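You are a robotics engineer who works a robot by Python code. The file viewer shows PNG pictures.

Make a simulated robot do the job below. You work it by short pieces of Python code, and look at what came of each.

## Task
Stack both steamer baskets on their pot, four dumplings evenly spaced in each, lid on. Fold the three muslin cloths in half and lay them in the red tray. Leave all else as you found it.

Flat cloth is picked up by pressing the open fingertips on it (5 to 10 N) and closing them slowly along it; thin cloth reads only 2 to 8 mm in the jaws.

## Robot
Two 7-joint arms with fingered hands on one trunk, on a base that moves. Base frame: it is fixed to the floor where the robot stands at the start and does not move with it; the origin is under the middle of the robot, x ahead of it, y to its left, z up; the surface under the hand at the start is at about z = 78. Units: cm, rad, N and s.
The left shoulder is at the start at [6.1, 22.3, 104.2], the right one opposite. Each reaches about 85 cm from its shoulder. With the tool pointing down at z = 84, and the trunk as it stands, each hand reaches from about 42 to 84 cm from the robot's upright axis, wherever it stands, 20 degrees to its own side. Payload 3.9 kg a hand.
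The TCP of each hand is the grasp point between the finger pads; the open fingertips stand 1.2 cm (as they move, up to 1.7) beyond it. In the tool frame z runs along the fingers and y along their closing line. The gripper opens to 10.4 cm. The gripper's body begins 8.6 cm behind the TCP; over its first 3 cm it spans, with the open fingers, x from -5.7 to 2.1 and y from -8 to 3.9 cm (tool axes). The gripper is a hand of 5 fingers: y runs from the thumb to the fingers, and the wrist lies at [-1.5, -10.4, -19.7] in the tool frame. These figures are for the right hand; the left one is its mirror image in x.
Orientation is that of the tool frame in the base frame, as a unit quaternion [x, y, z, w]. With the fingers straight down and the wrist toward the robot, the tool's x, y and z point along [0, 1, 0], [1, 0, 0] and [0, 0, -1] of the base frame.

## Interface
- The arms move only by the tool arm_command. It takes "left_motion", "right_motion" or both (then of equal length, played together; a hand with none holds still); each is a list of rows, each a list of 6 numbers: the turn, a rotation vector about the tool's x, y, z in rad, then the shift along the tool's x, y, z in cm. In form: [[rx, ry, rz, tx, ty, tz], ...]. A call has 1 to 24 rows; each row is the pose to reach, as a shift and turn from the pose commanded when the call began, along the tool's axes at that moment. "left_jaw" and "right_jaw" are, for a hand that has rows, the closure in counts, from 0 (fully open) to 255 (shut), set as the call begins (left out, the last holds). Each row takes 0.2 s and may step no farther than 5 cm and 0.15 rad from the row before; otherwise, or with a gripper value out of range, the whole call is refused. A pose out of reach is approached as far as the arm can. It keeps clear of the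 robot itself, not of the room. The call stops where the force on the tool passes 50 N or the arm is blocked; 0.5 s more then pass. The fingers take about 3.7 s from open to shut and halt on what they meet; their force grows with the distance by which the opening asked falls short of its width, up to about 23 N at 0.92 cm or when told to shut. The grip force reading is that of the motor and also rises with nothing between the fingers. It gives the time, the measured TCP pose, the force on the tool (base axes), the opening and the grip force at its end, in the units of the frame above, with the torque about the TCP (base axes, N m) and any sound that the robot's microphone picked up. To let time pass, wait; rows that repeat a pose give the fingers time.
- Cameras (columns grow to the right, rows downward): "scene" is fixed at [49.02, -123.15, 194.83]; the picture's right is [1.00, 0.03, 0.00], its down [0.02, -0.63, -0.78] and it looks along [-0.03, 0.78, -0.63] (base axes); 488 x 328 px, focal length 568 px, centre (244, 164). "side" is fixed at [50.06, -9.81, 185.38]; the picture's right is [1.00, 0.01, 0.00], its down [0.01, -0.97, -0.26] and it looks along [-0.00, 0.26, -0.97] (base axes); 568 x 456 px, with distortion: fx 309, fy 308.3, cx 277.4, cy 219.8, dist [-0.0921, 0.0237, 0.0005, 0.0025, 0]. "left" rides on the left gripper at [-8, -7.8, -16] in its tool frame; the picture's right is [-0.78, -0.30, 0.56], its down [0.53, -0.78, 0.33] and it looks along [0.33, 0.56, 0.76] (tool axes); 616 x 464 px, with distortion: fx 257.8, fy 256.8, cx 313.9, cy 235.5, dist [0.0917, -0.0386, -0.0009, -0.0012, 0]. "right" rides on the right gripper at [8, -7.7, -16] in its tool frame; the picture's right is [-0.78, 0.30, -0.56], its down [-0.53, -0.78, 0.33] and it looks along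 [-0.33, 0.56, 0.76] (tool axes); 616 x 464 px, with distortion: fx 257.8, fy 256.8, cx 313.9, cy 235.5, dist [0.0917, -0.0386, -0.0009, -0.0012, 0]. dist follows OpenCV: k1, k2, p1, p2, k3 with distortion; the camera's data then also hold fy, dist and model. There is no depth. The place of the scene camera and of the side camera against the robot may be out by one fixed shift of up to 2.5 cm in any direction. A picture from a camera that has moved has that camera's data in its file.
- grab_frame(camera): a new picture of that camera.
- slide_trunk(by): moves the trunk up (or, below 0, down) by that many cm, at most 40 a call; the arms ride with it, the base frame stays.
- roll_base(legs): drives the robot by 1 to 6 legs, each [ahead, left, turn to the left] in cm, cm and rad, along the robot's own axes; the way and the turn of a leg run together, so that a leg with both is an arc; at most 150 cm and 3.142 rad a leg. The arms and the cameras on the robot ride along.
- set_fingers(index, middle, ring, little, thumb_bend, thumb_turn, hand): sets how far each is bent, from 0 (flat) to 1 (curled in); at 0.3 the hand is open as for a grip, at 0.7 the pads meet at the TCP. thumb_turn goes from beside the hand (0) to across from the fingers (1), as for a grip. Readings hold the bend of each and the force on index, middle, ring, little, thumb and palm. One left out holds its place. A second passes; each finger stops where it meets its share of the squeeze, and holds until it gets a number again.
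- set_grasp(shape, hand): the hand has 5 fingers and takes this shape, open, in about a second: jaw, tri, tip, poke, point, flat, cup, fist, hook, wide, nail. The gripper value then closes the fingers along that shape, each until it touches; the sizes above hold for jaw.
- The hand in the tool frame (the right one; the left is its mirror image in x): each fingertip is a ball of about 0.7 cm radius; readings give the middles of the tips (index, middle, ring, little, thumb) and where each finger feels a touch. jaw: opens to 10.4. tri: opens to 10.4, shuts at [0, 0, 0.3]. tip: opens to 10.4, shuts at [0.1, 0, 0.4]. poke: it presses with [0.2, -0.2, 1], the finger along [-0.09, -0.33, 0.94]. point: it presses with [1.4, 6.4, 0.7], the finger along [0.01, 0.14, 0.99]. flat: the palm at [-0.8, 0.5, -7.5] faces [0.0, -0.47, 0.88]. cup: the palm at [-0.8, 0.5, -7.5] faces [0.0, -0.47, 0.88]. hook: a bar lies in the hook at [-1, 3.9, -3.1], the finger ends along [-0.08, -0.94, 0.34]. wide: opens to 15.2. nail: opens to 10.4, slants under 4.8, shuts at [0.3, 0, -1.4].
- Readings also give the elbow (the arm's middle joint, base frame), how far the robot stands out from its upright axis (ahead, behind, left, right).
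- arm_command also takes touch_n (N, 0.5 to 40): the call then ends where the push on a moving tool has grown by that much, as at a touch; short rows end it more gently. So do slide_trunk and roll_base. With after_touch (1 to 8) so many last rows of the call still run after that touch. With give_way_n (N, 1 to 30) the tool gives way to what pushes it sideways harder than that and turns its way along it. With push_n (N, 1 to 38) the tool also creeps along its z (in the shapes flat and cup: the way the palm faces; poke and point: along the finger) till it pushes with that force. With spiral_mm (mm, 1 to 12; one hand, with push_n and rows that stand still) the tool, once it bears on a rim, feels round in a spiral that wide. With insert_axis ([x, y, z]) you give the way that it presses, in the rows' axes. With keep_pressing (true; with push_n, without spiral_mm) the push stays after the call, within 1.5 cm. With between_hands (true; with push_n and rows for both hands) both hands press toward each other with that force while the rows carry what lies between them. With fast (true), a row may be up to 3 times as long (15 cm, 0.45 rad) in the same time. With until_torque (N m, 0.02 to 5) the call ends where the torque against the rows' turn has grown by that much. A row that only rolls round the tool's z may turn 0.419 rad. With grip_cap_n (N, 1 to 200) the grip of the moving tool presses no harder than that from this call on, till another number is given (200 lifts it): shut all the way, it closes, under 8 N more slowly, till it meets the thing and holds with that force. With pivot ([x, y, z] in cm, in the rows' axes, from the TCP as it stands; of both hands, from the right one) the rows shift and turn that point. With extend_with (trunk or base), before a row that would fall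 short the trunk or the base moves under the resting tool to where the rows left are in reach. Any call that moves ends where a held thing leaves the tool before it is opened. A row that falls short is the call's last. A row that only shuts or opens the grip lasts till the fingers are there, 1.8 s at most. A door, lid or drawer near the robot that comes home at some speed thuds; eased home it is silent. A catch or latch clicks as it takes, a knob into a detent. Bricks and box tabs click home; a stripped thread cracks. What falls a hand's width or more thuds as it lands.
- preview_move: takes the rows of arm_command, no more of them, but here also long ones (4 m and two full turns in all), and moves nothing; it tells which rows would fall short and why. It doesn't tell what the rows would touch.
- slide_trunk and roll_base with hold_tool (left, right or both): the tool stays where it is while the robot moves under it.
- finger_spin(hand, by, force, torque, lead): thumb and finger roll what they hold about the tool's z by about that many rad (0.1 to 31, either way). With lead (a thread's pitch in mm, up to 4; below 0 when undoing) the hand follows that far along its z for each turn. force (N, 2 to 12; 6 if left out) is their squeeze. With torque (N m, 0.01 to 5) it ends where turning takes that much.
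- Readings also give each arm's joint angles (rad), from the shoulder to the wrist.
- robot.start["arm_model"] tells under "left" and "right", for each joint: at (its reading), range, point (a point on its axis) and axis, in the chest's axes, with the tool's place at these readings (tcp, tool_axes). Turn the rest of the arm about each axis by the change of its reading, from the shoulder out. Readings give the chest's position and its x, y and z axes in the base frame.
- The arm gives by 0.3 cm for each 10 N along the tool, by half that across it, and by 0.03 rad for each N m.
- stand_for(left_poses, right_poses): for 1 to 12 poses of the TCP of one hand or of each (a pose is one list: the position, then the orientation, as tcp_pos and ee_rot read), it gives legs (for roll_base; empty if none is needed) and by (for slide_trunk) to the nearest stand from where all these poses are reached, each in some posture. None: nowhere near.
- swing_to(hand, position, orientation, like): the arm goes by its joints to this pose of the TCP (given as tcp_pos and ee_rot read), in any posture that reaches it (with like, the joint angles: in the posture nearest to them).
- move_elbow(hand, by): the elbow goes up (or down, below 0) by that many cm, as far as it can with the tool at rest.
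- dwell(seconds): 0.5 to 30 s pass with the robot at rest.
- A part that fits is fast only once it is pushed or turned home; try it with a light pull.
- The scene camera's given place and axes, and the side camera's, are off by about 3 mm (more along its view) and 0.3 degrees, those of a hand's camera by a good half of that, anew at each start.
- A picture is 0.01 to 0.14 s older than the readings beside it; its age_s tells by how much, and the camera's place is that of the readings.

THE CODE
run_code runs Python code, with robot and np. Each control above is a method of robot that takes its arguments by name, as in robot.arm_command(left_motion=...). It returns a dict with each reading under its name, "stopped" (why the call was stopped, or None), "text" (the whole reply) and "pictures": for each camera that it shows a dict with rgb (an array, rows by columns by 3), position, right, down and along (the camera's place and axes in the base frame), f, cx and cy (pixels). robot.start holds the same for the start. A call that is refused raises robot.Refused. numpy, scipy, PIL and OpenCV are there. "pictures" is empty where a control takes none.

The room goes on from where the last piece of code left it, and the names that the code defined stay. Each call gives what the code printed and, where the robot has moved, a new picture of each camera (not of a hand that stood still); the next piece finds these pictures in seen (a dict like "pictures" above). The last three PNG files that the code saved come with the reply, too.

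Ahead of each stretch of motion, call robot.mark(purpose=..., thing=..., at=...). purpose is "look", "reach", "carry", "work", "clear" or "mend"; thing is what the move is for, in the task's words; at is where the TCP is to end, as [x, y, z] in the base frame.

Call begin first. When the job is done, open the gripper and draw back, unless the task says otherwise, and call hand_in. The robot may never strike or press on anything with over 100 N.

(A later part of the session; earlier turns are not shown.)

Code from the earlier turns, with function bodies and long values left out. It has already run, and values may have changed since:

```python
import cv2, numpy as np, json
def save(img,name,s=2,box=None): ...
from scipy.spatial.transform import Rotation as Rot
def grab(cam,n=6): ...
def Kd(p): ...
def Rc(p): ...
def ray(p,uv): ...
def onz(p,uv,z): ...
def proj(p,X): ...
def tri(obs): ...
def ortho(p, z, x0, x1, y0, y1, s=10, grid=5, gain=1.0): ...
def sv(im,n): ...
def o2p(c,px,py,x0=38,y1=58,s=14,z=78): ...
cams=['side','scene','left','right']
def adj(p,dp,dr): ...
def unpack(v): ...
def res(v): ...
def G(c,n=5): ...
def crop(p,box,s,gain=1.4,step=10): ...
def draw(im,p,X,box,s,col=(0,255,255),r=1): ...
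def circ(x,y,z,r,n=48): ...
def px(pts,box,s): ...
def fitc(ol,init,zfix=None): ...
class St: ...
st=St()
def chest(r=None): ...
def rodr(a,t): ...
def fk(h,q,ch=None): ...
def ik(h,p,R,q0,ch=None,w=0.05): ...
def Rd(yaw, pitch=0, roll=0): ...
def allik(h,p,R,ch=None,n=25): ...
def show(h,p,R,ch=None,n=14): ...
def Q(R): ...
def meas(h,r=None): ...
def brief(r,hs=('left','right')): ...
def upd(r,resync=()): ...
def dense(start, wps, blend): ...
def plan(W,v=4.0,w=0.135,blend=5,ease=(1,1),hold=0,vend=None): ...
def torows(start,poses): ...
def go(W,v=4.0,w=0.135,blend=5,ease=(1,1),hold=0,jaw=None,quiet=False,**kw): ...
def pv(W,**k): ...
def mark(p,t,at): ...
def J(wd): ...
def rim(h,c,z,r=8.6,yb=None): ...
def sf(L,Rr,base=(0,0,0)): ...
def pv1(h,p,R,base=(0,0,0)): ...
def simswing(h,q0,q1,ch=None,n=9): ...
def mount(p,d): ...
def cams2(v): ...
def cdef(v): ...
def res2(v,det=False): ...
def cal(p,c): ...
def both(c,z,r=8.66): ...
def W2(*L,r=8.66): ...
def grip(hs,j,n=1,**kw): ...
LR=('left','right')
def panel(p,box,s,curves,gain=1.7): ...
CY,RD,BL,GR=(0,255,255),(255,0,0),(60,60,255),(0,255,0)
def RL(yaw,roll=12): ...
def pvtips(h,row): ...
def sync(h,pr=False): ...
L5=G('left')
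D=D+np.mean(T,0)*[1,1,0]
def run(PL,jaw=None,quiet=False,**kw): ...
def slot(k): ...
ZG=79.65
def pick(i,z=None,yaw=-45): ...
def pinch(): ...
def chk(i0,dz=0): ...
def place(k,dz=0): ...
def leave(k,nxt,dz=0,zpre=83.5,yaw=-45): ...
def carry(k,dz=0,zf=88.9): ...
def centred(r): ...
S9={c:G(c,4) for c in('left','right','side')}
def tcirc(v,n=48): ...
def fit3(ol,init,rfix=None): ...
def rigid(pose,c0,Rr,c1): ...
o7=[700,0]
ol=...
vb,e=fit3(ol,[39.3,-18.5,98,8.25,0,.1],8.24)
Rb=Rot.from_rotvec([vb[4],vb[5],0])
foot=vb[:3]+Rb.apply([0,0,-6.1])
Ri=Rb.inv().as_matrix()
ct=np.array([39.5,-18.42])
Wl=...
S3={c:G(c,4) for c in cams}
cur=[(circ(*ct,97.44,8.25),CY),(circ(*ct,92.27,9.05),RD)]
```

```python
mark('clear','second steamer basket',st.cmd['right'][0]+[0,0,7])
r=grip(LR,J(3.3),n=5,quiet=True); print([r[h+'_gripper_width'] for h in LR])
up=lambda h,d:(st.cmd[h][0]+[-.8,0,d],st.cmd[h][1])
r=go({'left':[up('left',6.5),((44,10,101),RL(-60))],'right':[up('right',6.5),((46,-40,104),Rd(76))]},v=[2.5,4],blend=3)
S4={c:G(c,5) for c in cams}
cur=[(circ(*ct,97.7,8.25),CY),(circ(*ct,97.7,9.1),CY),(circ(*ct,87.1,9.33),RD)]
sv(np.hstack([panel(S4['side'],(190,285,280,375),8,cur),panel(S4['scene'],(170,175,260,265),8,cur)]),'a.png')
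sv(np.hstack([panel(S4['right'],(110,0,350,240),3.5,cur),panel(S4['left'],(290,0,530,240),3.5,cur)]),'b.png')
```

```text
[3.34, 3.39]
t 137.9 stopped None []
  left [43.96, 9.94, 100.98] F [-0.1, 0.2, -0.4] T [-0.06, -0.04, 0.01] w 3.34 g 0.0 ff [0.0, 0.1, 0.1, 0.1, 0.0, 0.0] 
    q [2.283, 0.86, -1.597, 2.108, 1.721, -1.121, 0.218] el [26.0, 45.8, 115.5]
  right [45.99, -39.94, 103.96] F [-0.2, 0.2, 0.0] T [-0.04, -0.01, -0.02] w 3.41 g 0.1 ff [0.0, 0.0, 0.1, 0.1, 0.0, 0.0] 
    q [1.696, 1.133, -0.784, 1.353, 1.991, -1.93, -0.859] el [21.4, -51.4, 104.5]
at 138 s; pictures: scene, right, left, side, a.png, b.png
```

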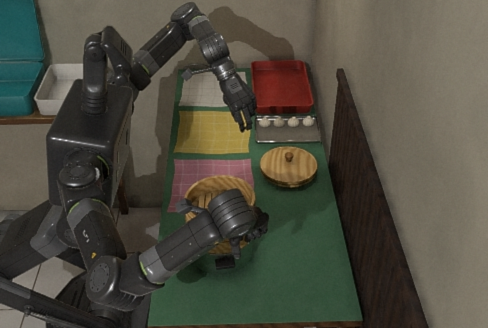

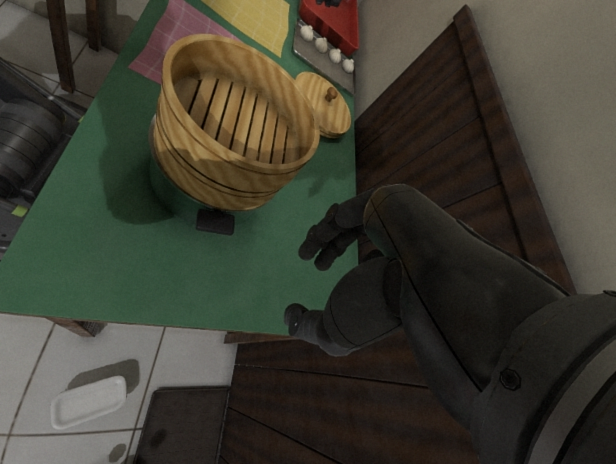

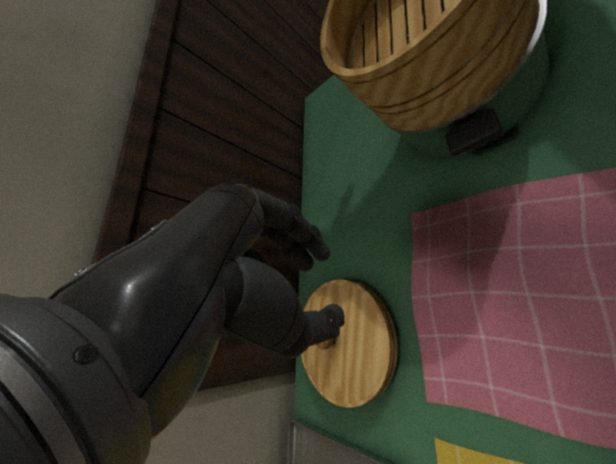

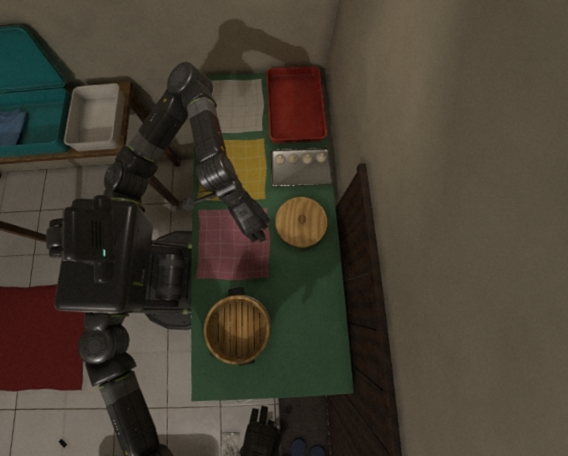

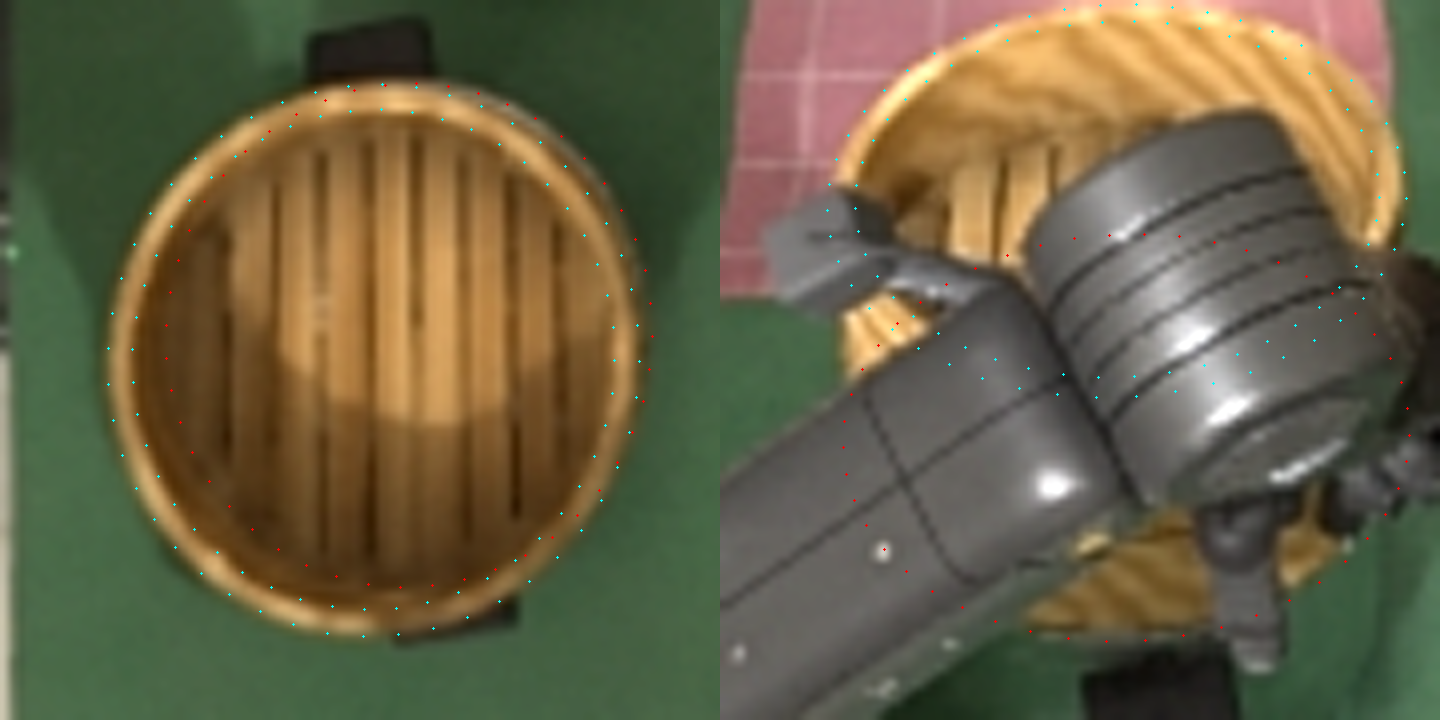

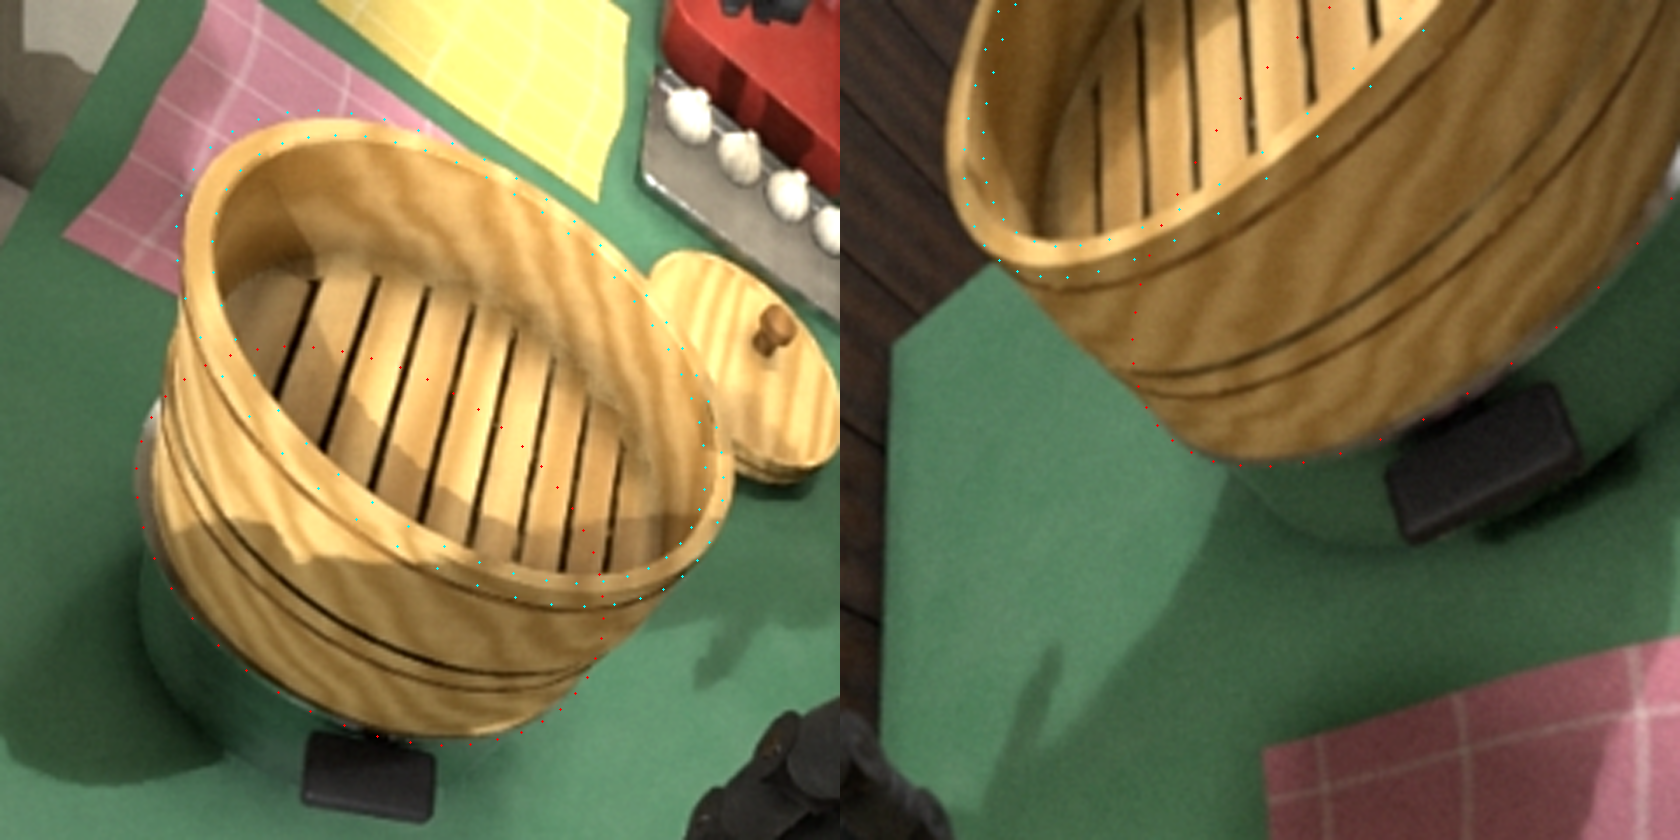

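```python
ol=[(S4['right'],px([(212,240),(230,180),(280,147),(350,139),(440,160),(540,220),(640,320),(700,420),(713,490),(690,545),(640,570),(580,573),(480,551),(380,493),(290,420),(232,325)],(110,0),3.5)),
(S4['left'],px(np.array([(972,100),(985,190),(1020,228),(1070,238),(1150,216),(1260,153),(1380,40),(995,20)])-[840,0],(290,0),3.5)),
(S4['side'],px([(131,370),(614,370),(378,113),(372,610),(200,188),(548,188),(200,537),(545,535)],(190,285),8))]
vb,e=fit3(ol,[39.5,-18.5,97.7,8.25,0,0]); print(vb,np.degrees(vb[4:]),e)
sv(np.hstack([crop(S4['right'],(140,130,300,240),6,1.8),crop(S4['left'],(350,40,510,150),6,1.8)]),'a.png')
```

```text
[ 39.51 -18.6   97.99   8.25  -0.05  -0.02] [-2.64 -0.93] [ 0.24 -0.16  0.09 -0.36 -0.71  0.63  1.8   0.57 -1.1  -1.69 -0.33  0.62  0.    0.52 -1.22  0.12 -0.96 -0.29  0.17  0.56  0.89 -0.44 -0.32  0.96  0.03  0.
 -0.19  1.09 -0.47 -0.15  0.83  0.39]
at 138 s; pictures: a.png
```

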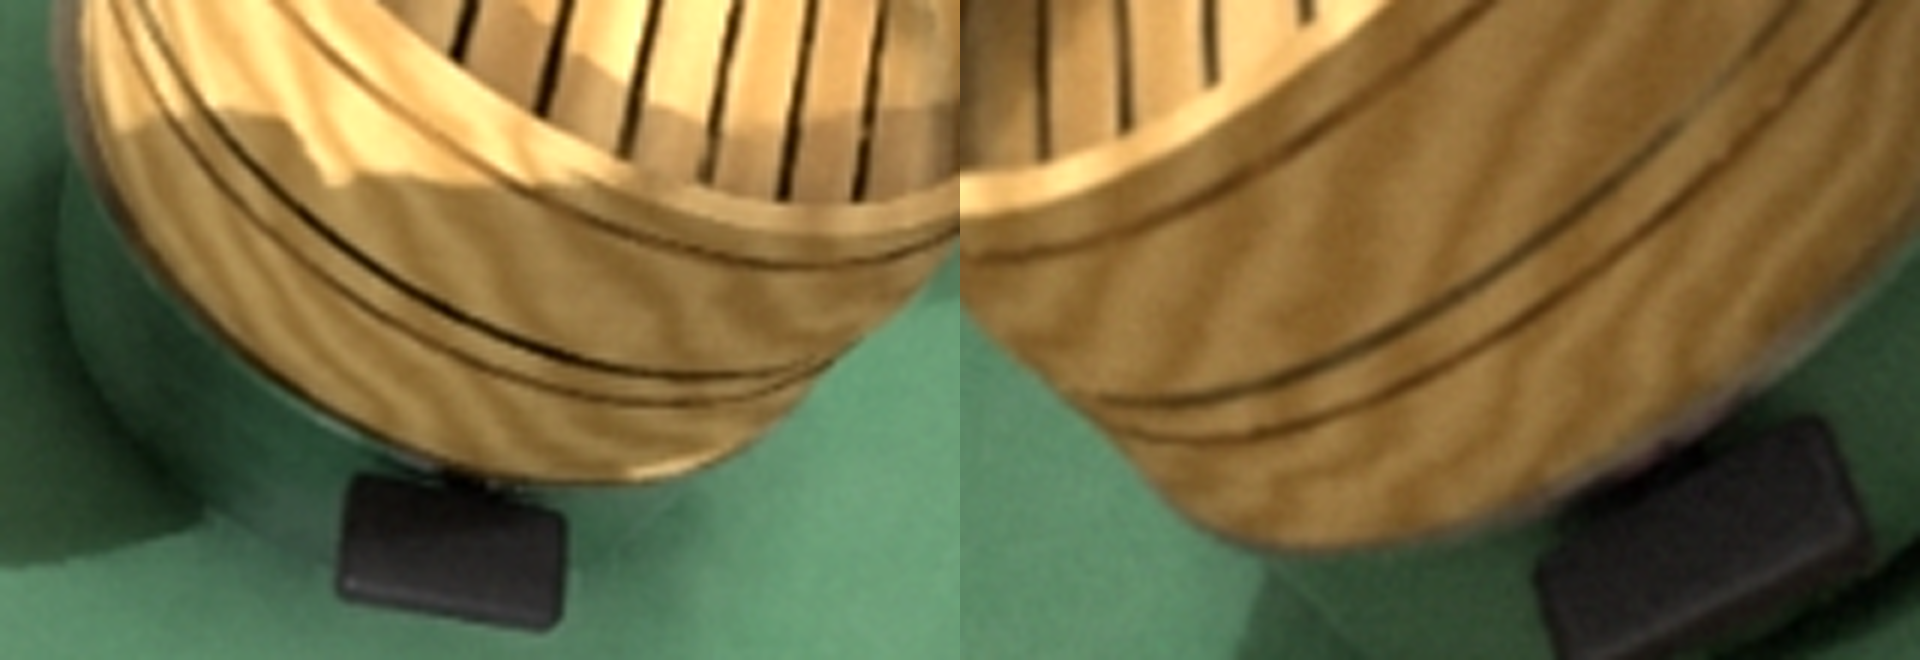

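```python
print(fitc(ol,[39.5,-18.5,97.7,8.25]))
POT=np.array([39.5,-18.55]); DZ=5.45
mark('reach','dumpling',(*D[4][:2],ZG))
r=upd(robot.set_grasp(shape='tip',hand='left'))
r=go({'left':[((D[4][0]-1,D[4][1]-3,91),RL(-47)),((*D[4][:2],83.5),RL(-45))]},v=[4,2.5],jaw=J(5.1),blend=5,hold=2,grip_cap_n=200)
_=chk(4,DZ)
```

```text
(array([ 39.61, -18.51,  97.82,   8.21]), np.float64(0.5944760500251833))
t 142.1 stopped None []
  left [50.64, 41.15, 83.5] F [0.1, 0.0, -0.4] T [-0.03, -0.01, 0.0] w 5.13 g 0.1 ff [0.1, 0.0, 0.0, 0.1, 0.1, 0.0] 
    q [1.955, 1.45, -1.82, 1.782, 1.742, -0.855, -0.593] el [12.0, 54.6, 104.8]
at 142 s; pictures: scene, left, side, a.png
```

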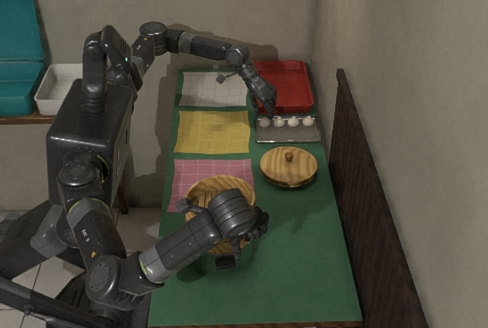

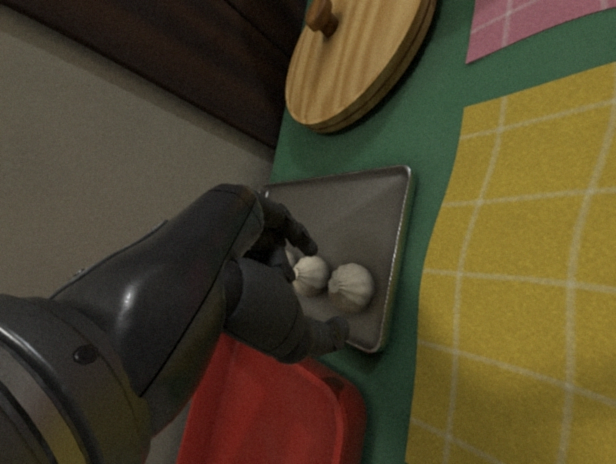

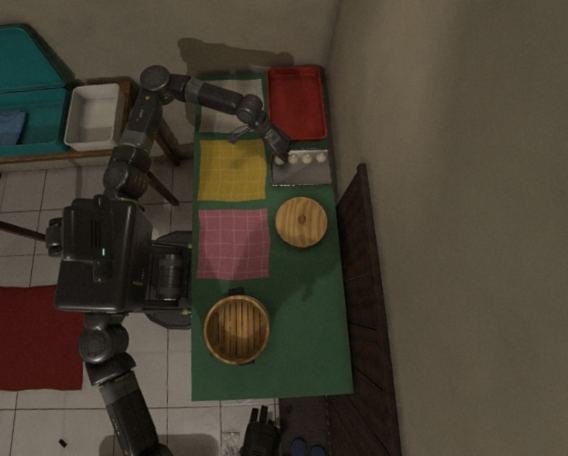

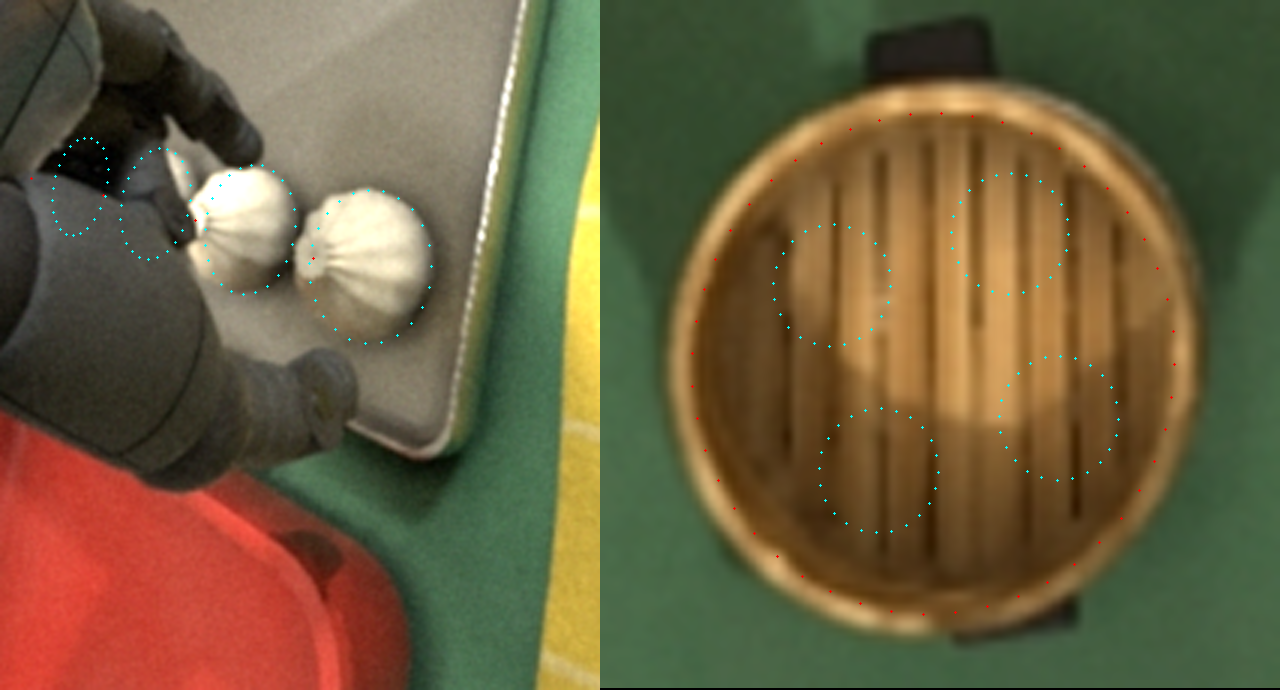

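```python
POT=np.array([39.53,-18.53])
for k in range(4): print(k,pv1('left',(*slot(k)[0],103.2),slot(k)[1])[:100])
r=pick(4,yaw=-48)
if not r['stopped'] or r['left_tcp_pos'][2]<79.95:
    r=pinch()
    if centred(r): r,ok=place(0,DZ); print(ok,r['left_joint angles'])
```

```text
0 every row is in reach
1 every row is in reach
2 every row is in reach
3 every row is in reach
down [50.63, 41.14, 79.66] [0.3, 0.3, -0.2] [0.0, 0.1, 0.1, 0.0, 0.2, 0.0] None None
pinch w 3.65 [3.1, 0.0, 0.0, 0.1, 3.0, 0.0] [0.2, 0.3, -0.2] [0.01, 2.41, 0.36] [-0.06, -2.63, 0.31] [[0.09, 1.98, 0.39], None, None, None, [0.14, -1.95, 0.29]]
over [41.75, -14.53, 95.65] 3.67 [3.2, 0.0, 0.0, 0.0, 3.3, 0.0] [0.0, 0.2, -0.3] None
down [41.71, -14.57, 94.79] 3.78 [3.6, 0.0, 0.0, 0.1, 3.6, 0.0] [0.0, 0.1, -0.5] True
True [2.217, -0.061, -1.628, 1.761, 1.33, -1.414, 1.293]
at 152 s; pictures: scene, left, side
```

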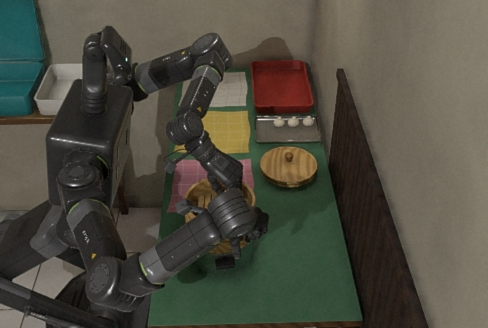

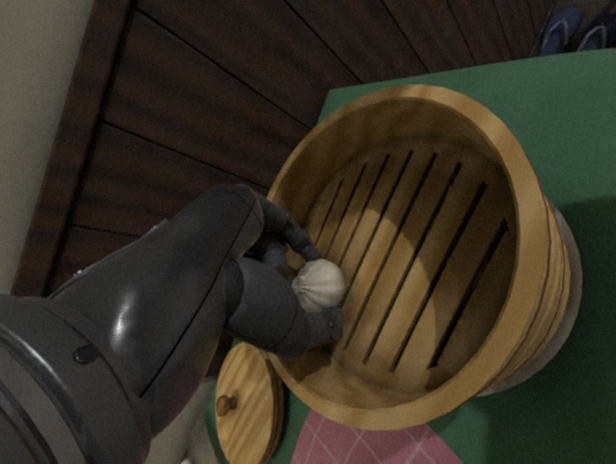

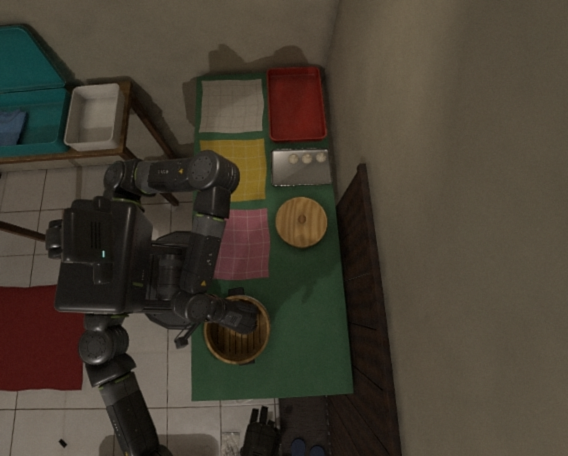

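```python
DZ=5.6
def cycle(kprev,i,k,yaw=-48):
    r=leave(kprev,i,DZ,yaw=yaw)
    if r['stopped']: print('stop',r['stopped']); return False
    r=pick(i,yaw=yaw)
    if r['stopped'] and r['left_tcp_pos'][2]>79.95: return False
    r=pinch(); _=chk(i,DZ)
    if not centred(r): print('not centred'); return False
    r,ok=place(k,DZ); print(ok,r['left_joint angles']); return ok
ok=cycle(0,5,1)
```

```text
open 5.06
down [55.6, 41.42, 79.65] [0.1, 0.4, 0.0] [0.1, 0.0, 0.0, 0.0, 0.0, 0.0] None None
pinch w 3.54 [3.2, 0.1, 0.1, 0.0, 3.2, 0.0] [0.1, 0.5, 0.1] [-0.05, 2.44, 0.38] [0.01, -2.52, 0.34] [[0.19, 1.96, 0.41], None, None, None, [0.09, -1.95, 0.28]]
over [37.36, -22.68, 95.78] 3.48 [3.0, 0.0, 0.1, 0.0, 2.9, 0.1] [0.2, 0.3, -0.4] None
down [37.38, -22.63, 94.53] 3.48 [3.0, 0.0, 0.0, 0.0, 3.0, 0.0] [0.0, 0.3, 0.0] False
True [2.218, -0.311, -1.578, 1.576, 1.333, -1.449, 1.318]
at 171 s; pictures: scene, left, side, a.png
```

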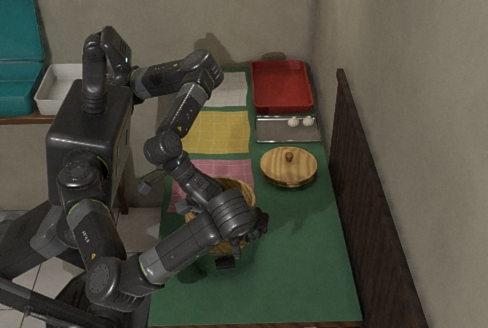

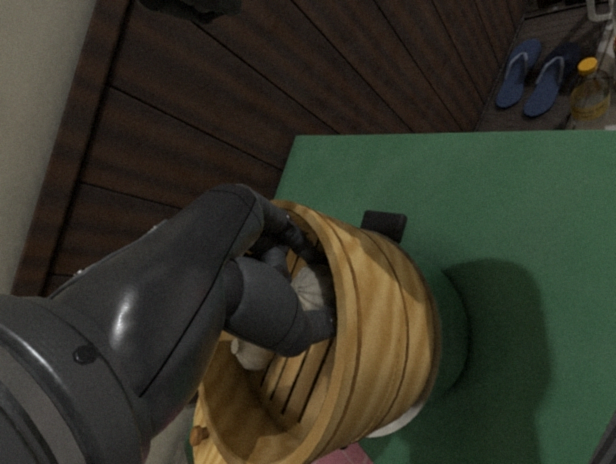

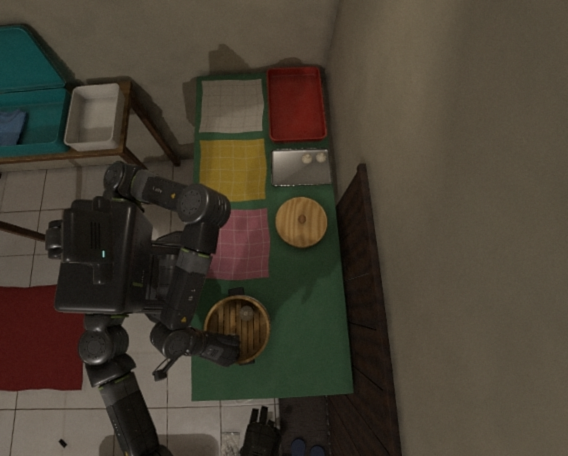

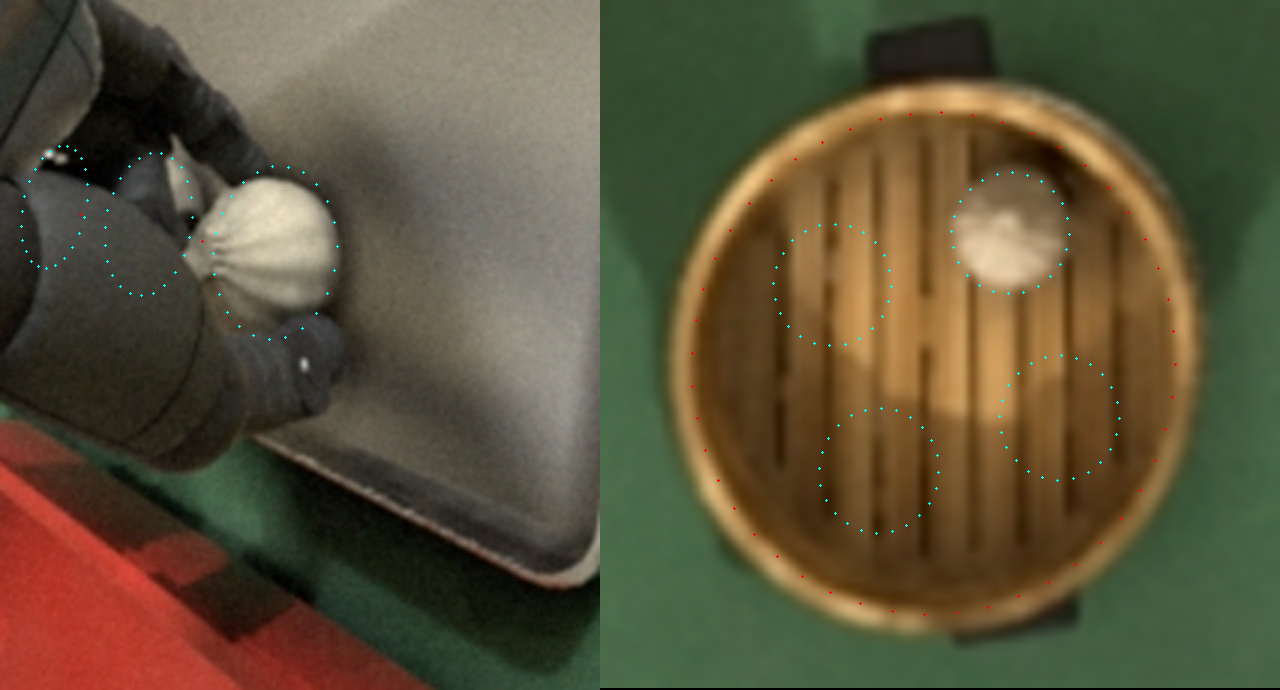

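```python
c,R=slot(1)
r=go({'left':[((*c,93.9),R)]},v=0.2,touch_n=1.5,ease=(0,0))
Rr=G('right',5)
sv(np.hstack([crop(S4['right'],(140,130,300,240),6,1.8),crop(Rr,(140,130,300,240),6,1.8)]),'a.png')
```

```text
t 172.0 stopped stopped in row 3 (left hand): the force on the tool changed by as much as was asked; the commanded pose now lies on the row's line, as far along as the tool got []
  left [37.39, -22.68, 94.4] F [0.0, 0.6, -0.3] T [-0.1, -0.01, -0.04] w 3.5 g 3.7 ff [3.0, 0.0, 0.0, 0.0, 3.0, 0.1] 
    q [2.215, -0.312, -1.58, 1.574, 1.33, -1.449, 1.318] el [33.5, 10.4, 117.7]
at 172 s; pictures: scene, side, a.png
```

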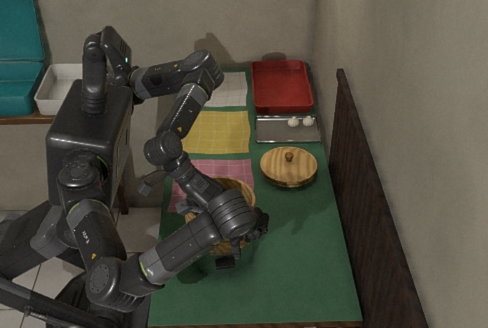

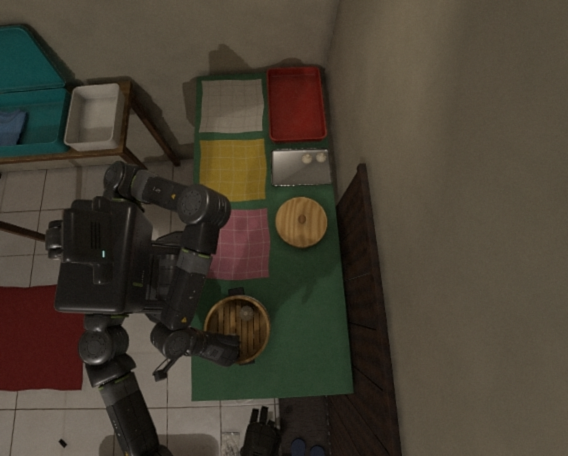

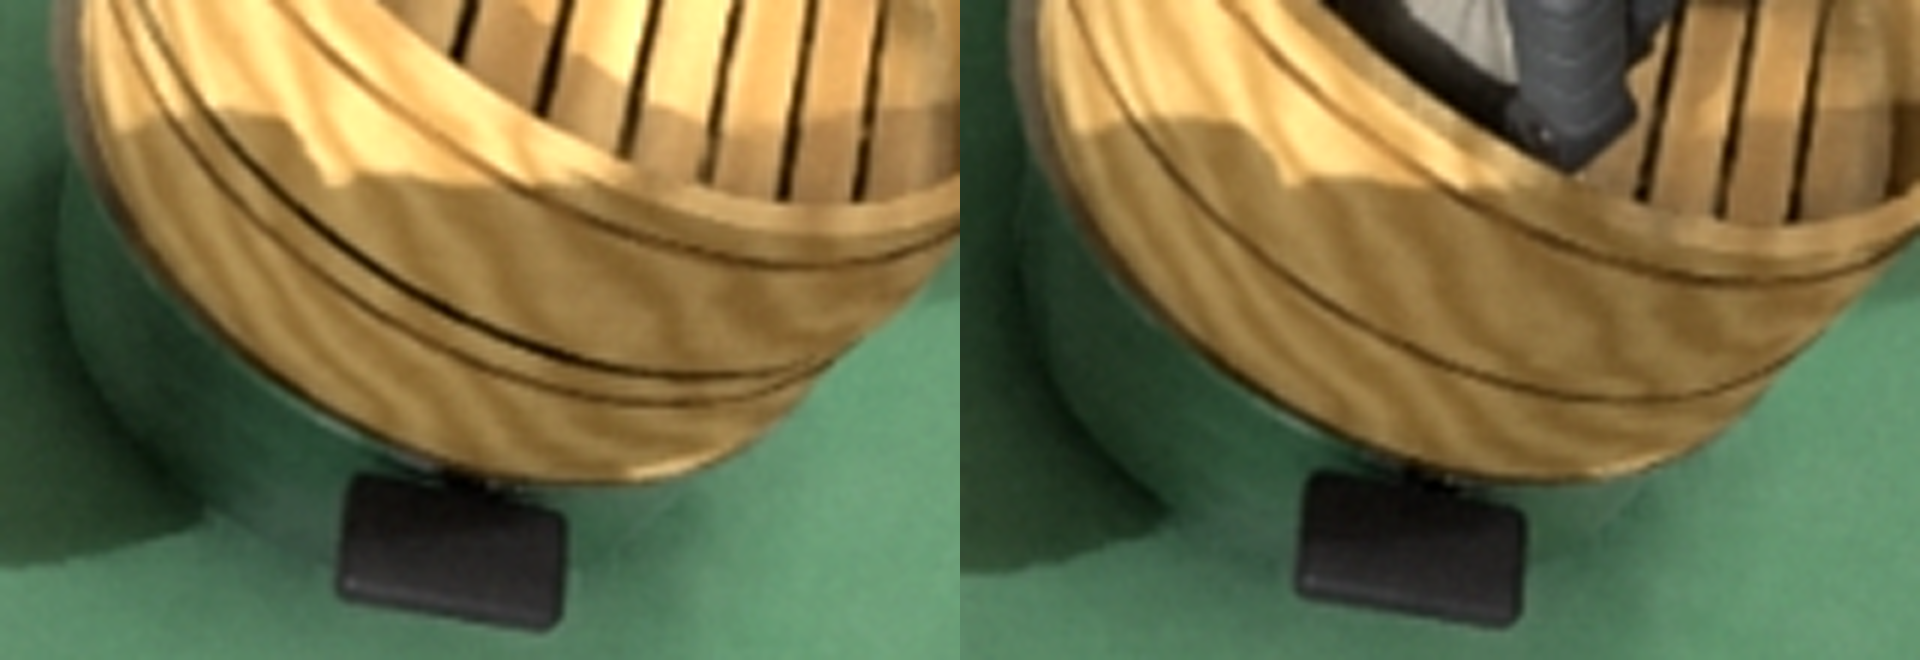

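```python
DZ=5.2
ok=cycle(1,6,2)
```

```text
open 5.02
down [60.94, 41.65, 79.66] [0.4, 0.3, -0.1] [0.0, 0.1, 0.0, 0.0, 0.0, 0.0] None None
pinch w 3.76 [3.3, 0.1, 0.0, 0.1, 3.3, 0.0] [0.4, 0.4, -0.2] [-0.02, 2.51, 0.41] [0.01, -2.77, 0.27] [[0.09, 1.89, 0.34], None, None, None, [0.17, -2.06, 0.35]]
over [43.69, -20.73, 95.44] 3.76 [3.2, 0.1, 0.0, 0.0, 3.0, 0.0] [0.3, 0.5, -0.4] None
down [43.68, -20.66, 94.24] 3.81 [3.7, 0.1, 0.0, 0.0, 3.5, 0.1] [0.6, 0.4, 1.2] True
True [1.99, -0.03, -1.56, 1.339, 2.079, -1.007, -0.794]
at 192 s; pictures: scene, left, side, a.png
```

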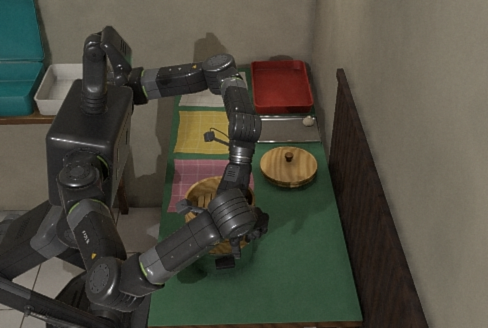

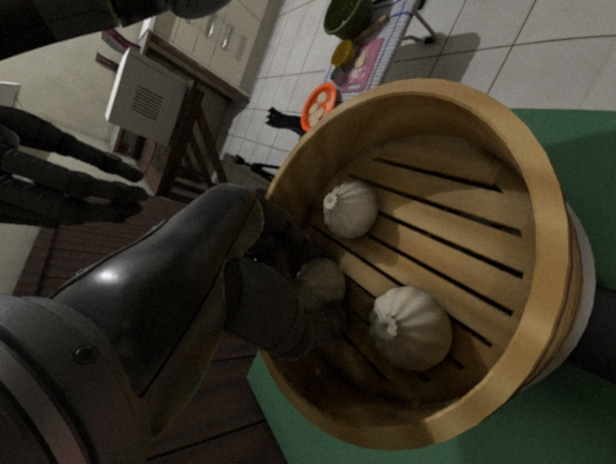

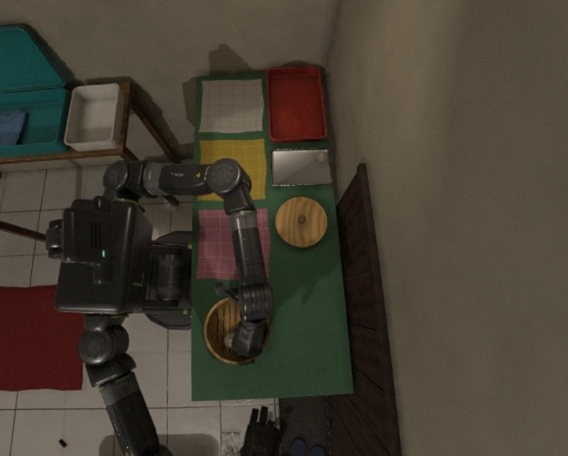

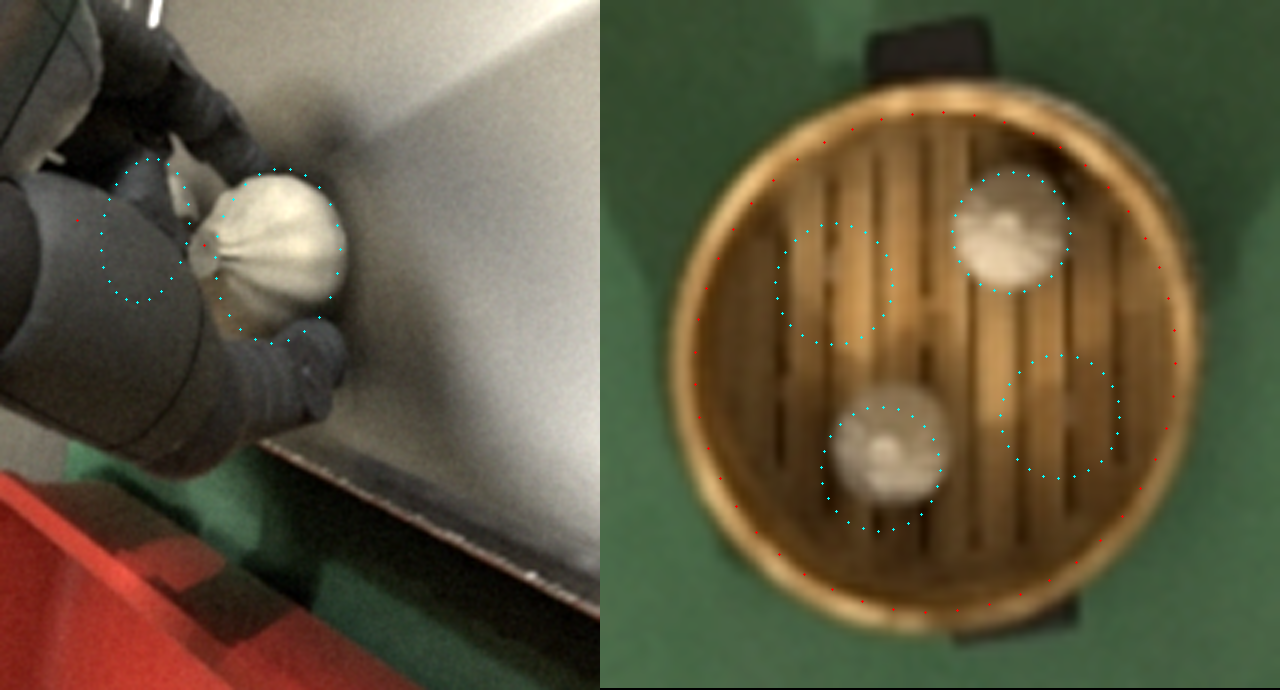

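```python
ok=cycle(2,7,3,yaw=-53)
```

```text
open 5.35
down [66.27, 42.09, 79.68] [0.3, 0.5, -0.3] [0.0, 0.0, 0.1, 0.1, 0.1, 0.0] None None
pinch w 3.63 [4.0, 0.0, 0.1, 0.0, 3.9, 0.2] [0.2, 0.4, -0.2] [0.0, 2.39, 0.44] [0.01, -2.59, 0.36] [[0.11, 1.86, 0.37], None, None, None, [-0.08, -1.93, 0.28]]
over [35.43, -16.36, 95.39] 3.63 [4.0, 0.1, 0.1, 0.1, 4.1, 0.0] [0.4, 0.4, -0.4] None
down [35.47, -16.39, 94.29] 3.65 [4.0, 0.0, 0.1, 0.1, 4.1, 0.1] [0.4, 0.2, 1.3] True
True [2.079, 0.133, -1.585, 1.766, 1.997, -0.871, -0.508]
at 212 s; pictures: scene, left, side, a.png
```

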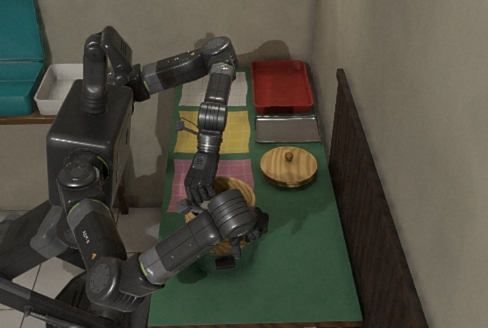

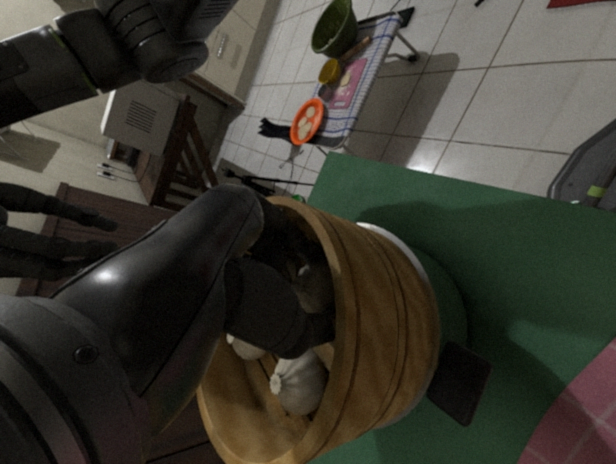

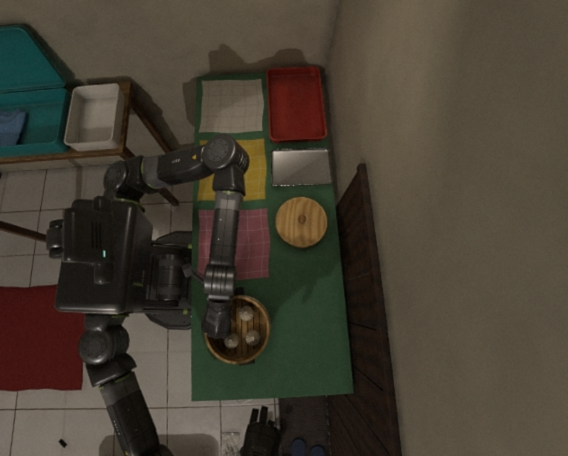

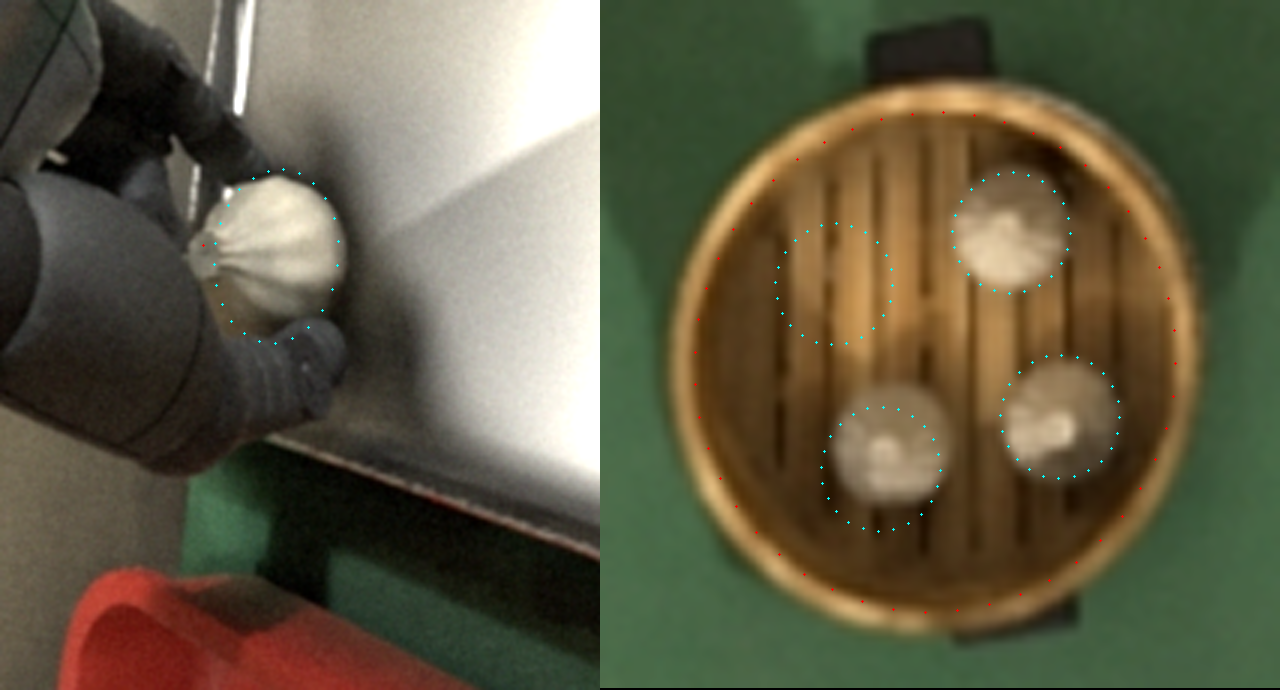

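```python
leave(3,None,DZ); c,R=slot(3)
LID=np.array([58.6,16.62])
mark('reach','lid',(*LID,83.3))
r=go({'left':[((*c,103.3),R),((44,0,102),Rd(-80)),((57,15,92),Rd(-55))]},v=[3,4,4],blend=5)
L,Rr,Sd=chk(8,DZ)
kn=[(circ(*LID,z,rr,24),col) for z,rr,col in[(84.8,1.35,CY),(83.8,1.35,GR),(81.8,.8,RD),(81.1,9.1,CY)]]
sv(np.hstack([panel(cal(S9['right'],'none') if False else S9['right'],(280,40,340,100),10,kn),panel(L5,(295,62,355,122),10,kn)]),'b.png')
sv(panel(L,(230,170,480,420),4,kn),'c.png')
```

```text
open 5.06
t 217.3 stopped None []
  left [57.05, 15.03, 92.01] F [0.2, 0.2, -0.3] T [-0.07, 0.02, -0.02] w 5.06 g 0.0 ff [0.0, 0.0, 0.1, 0.0, 0.0, 0.0] 
    q [2.082, 0.801, -1.796, 1.607, 1.929, -0.942, -0.215] el [29.3, 44.5, 111.3]
at 217 s; pictures: scene, left, side, a.png, b.png, c.png
```

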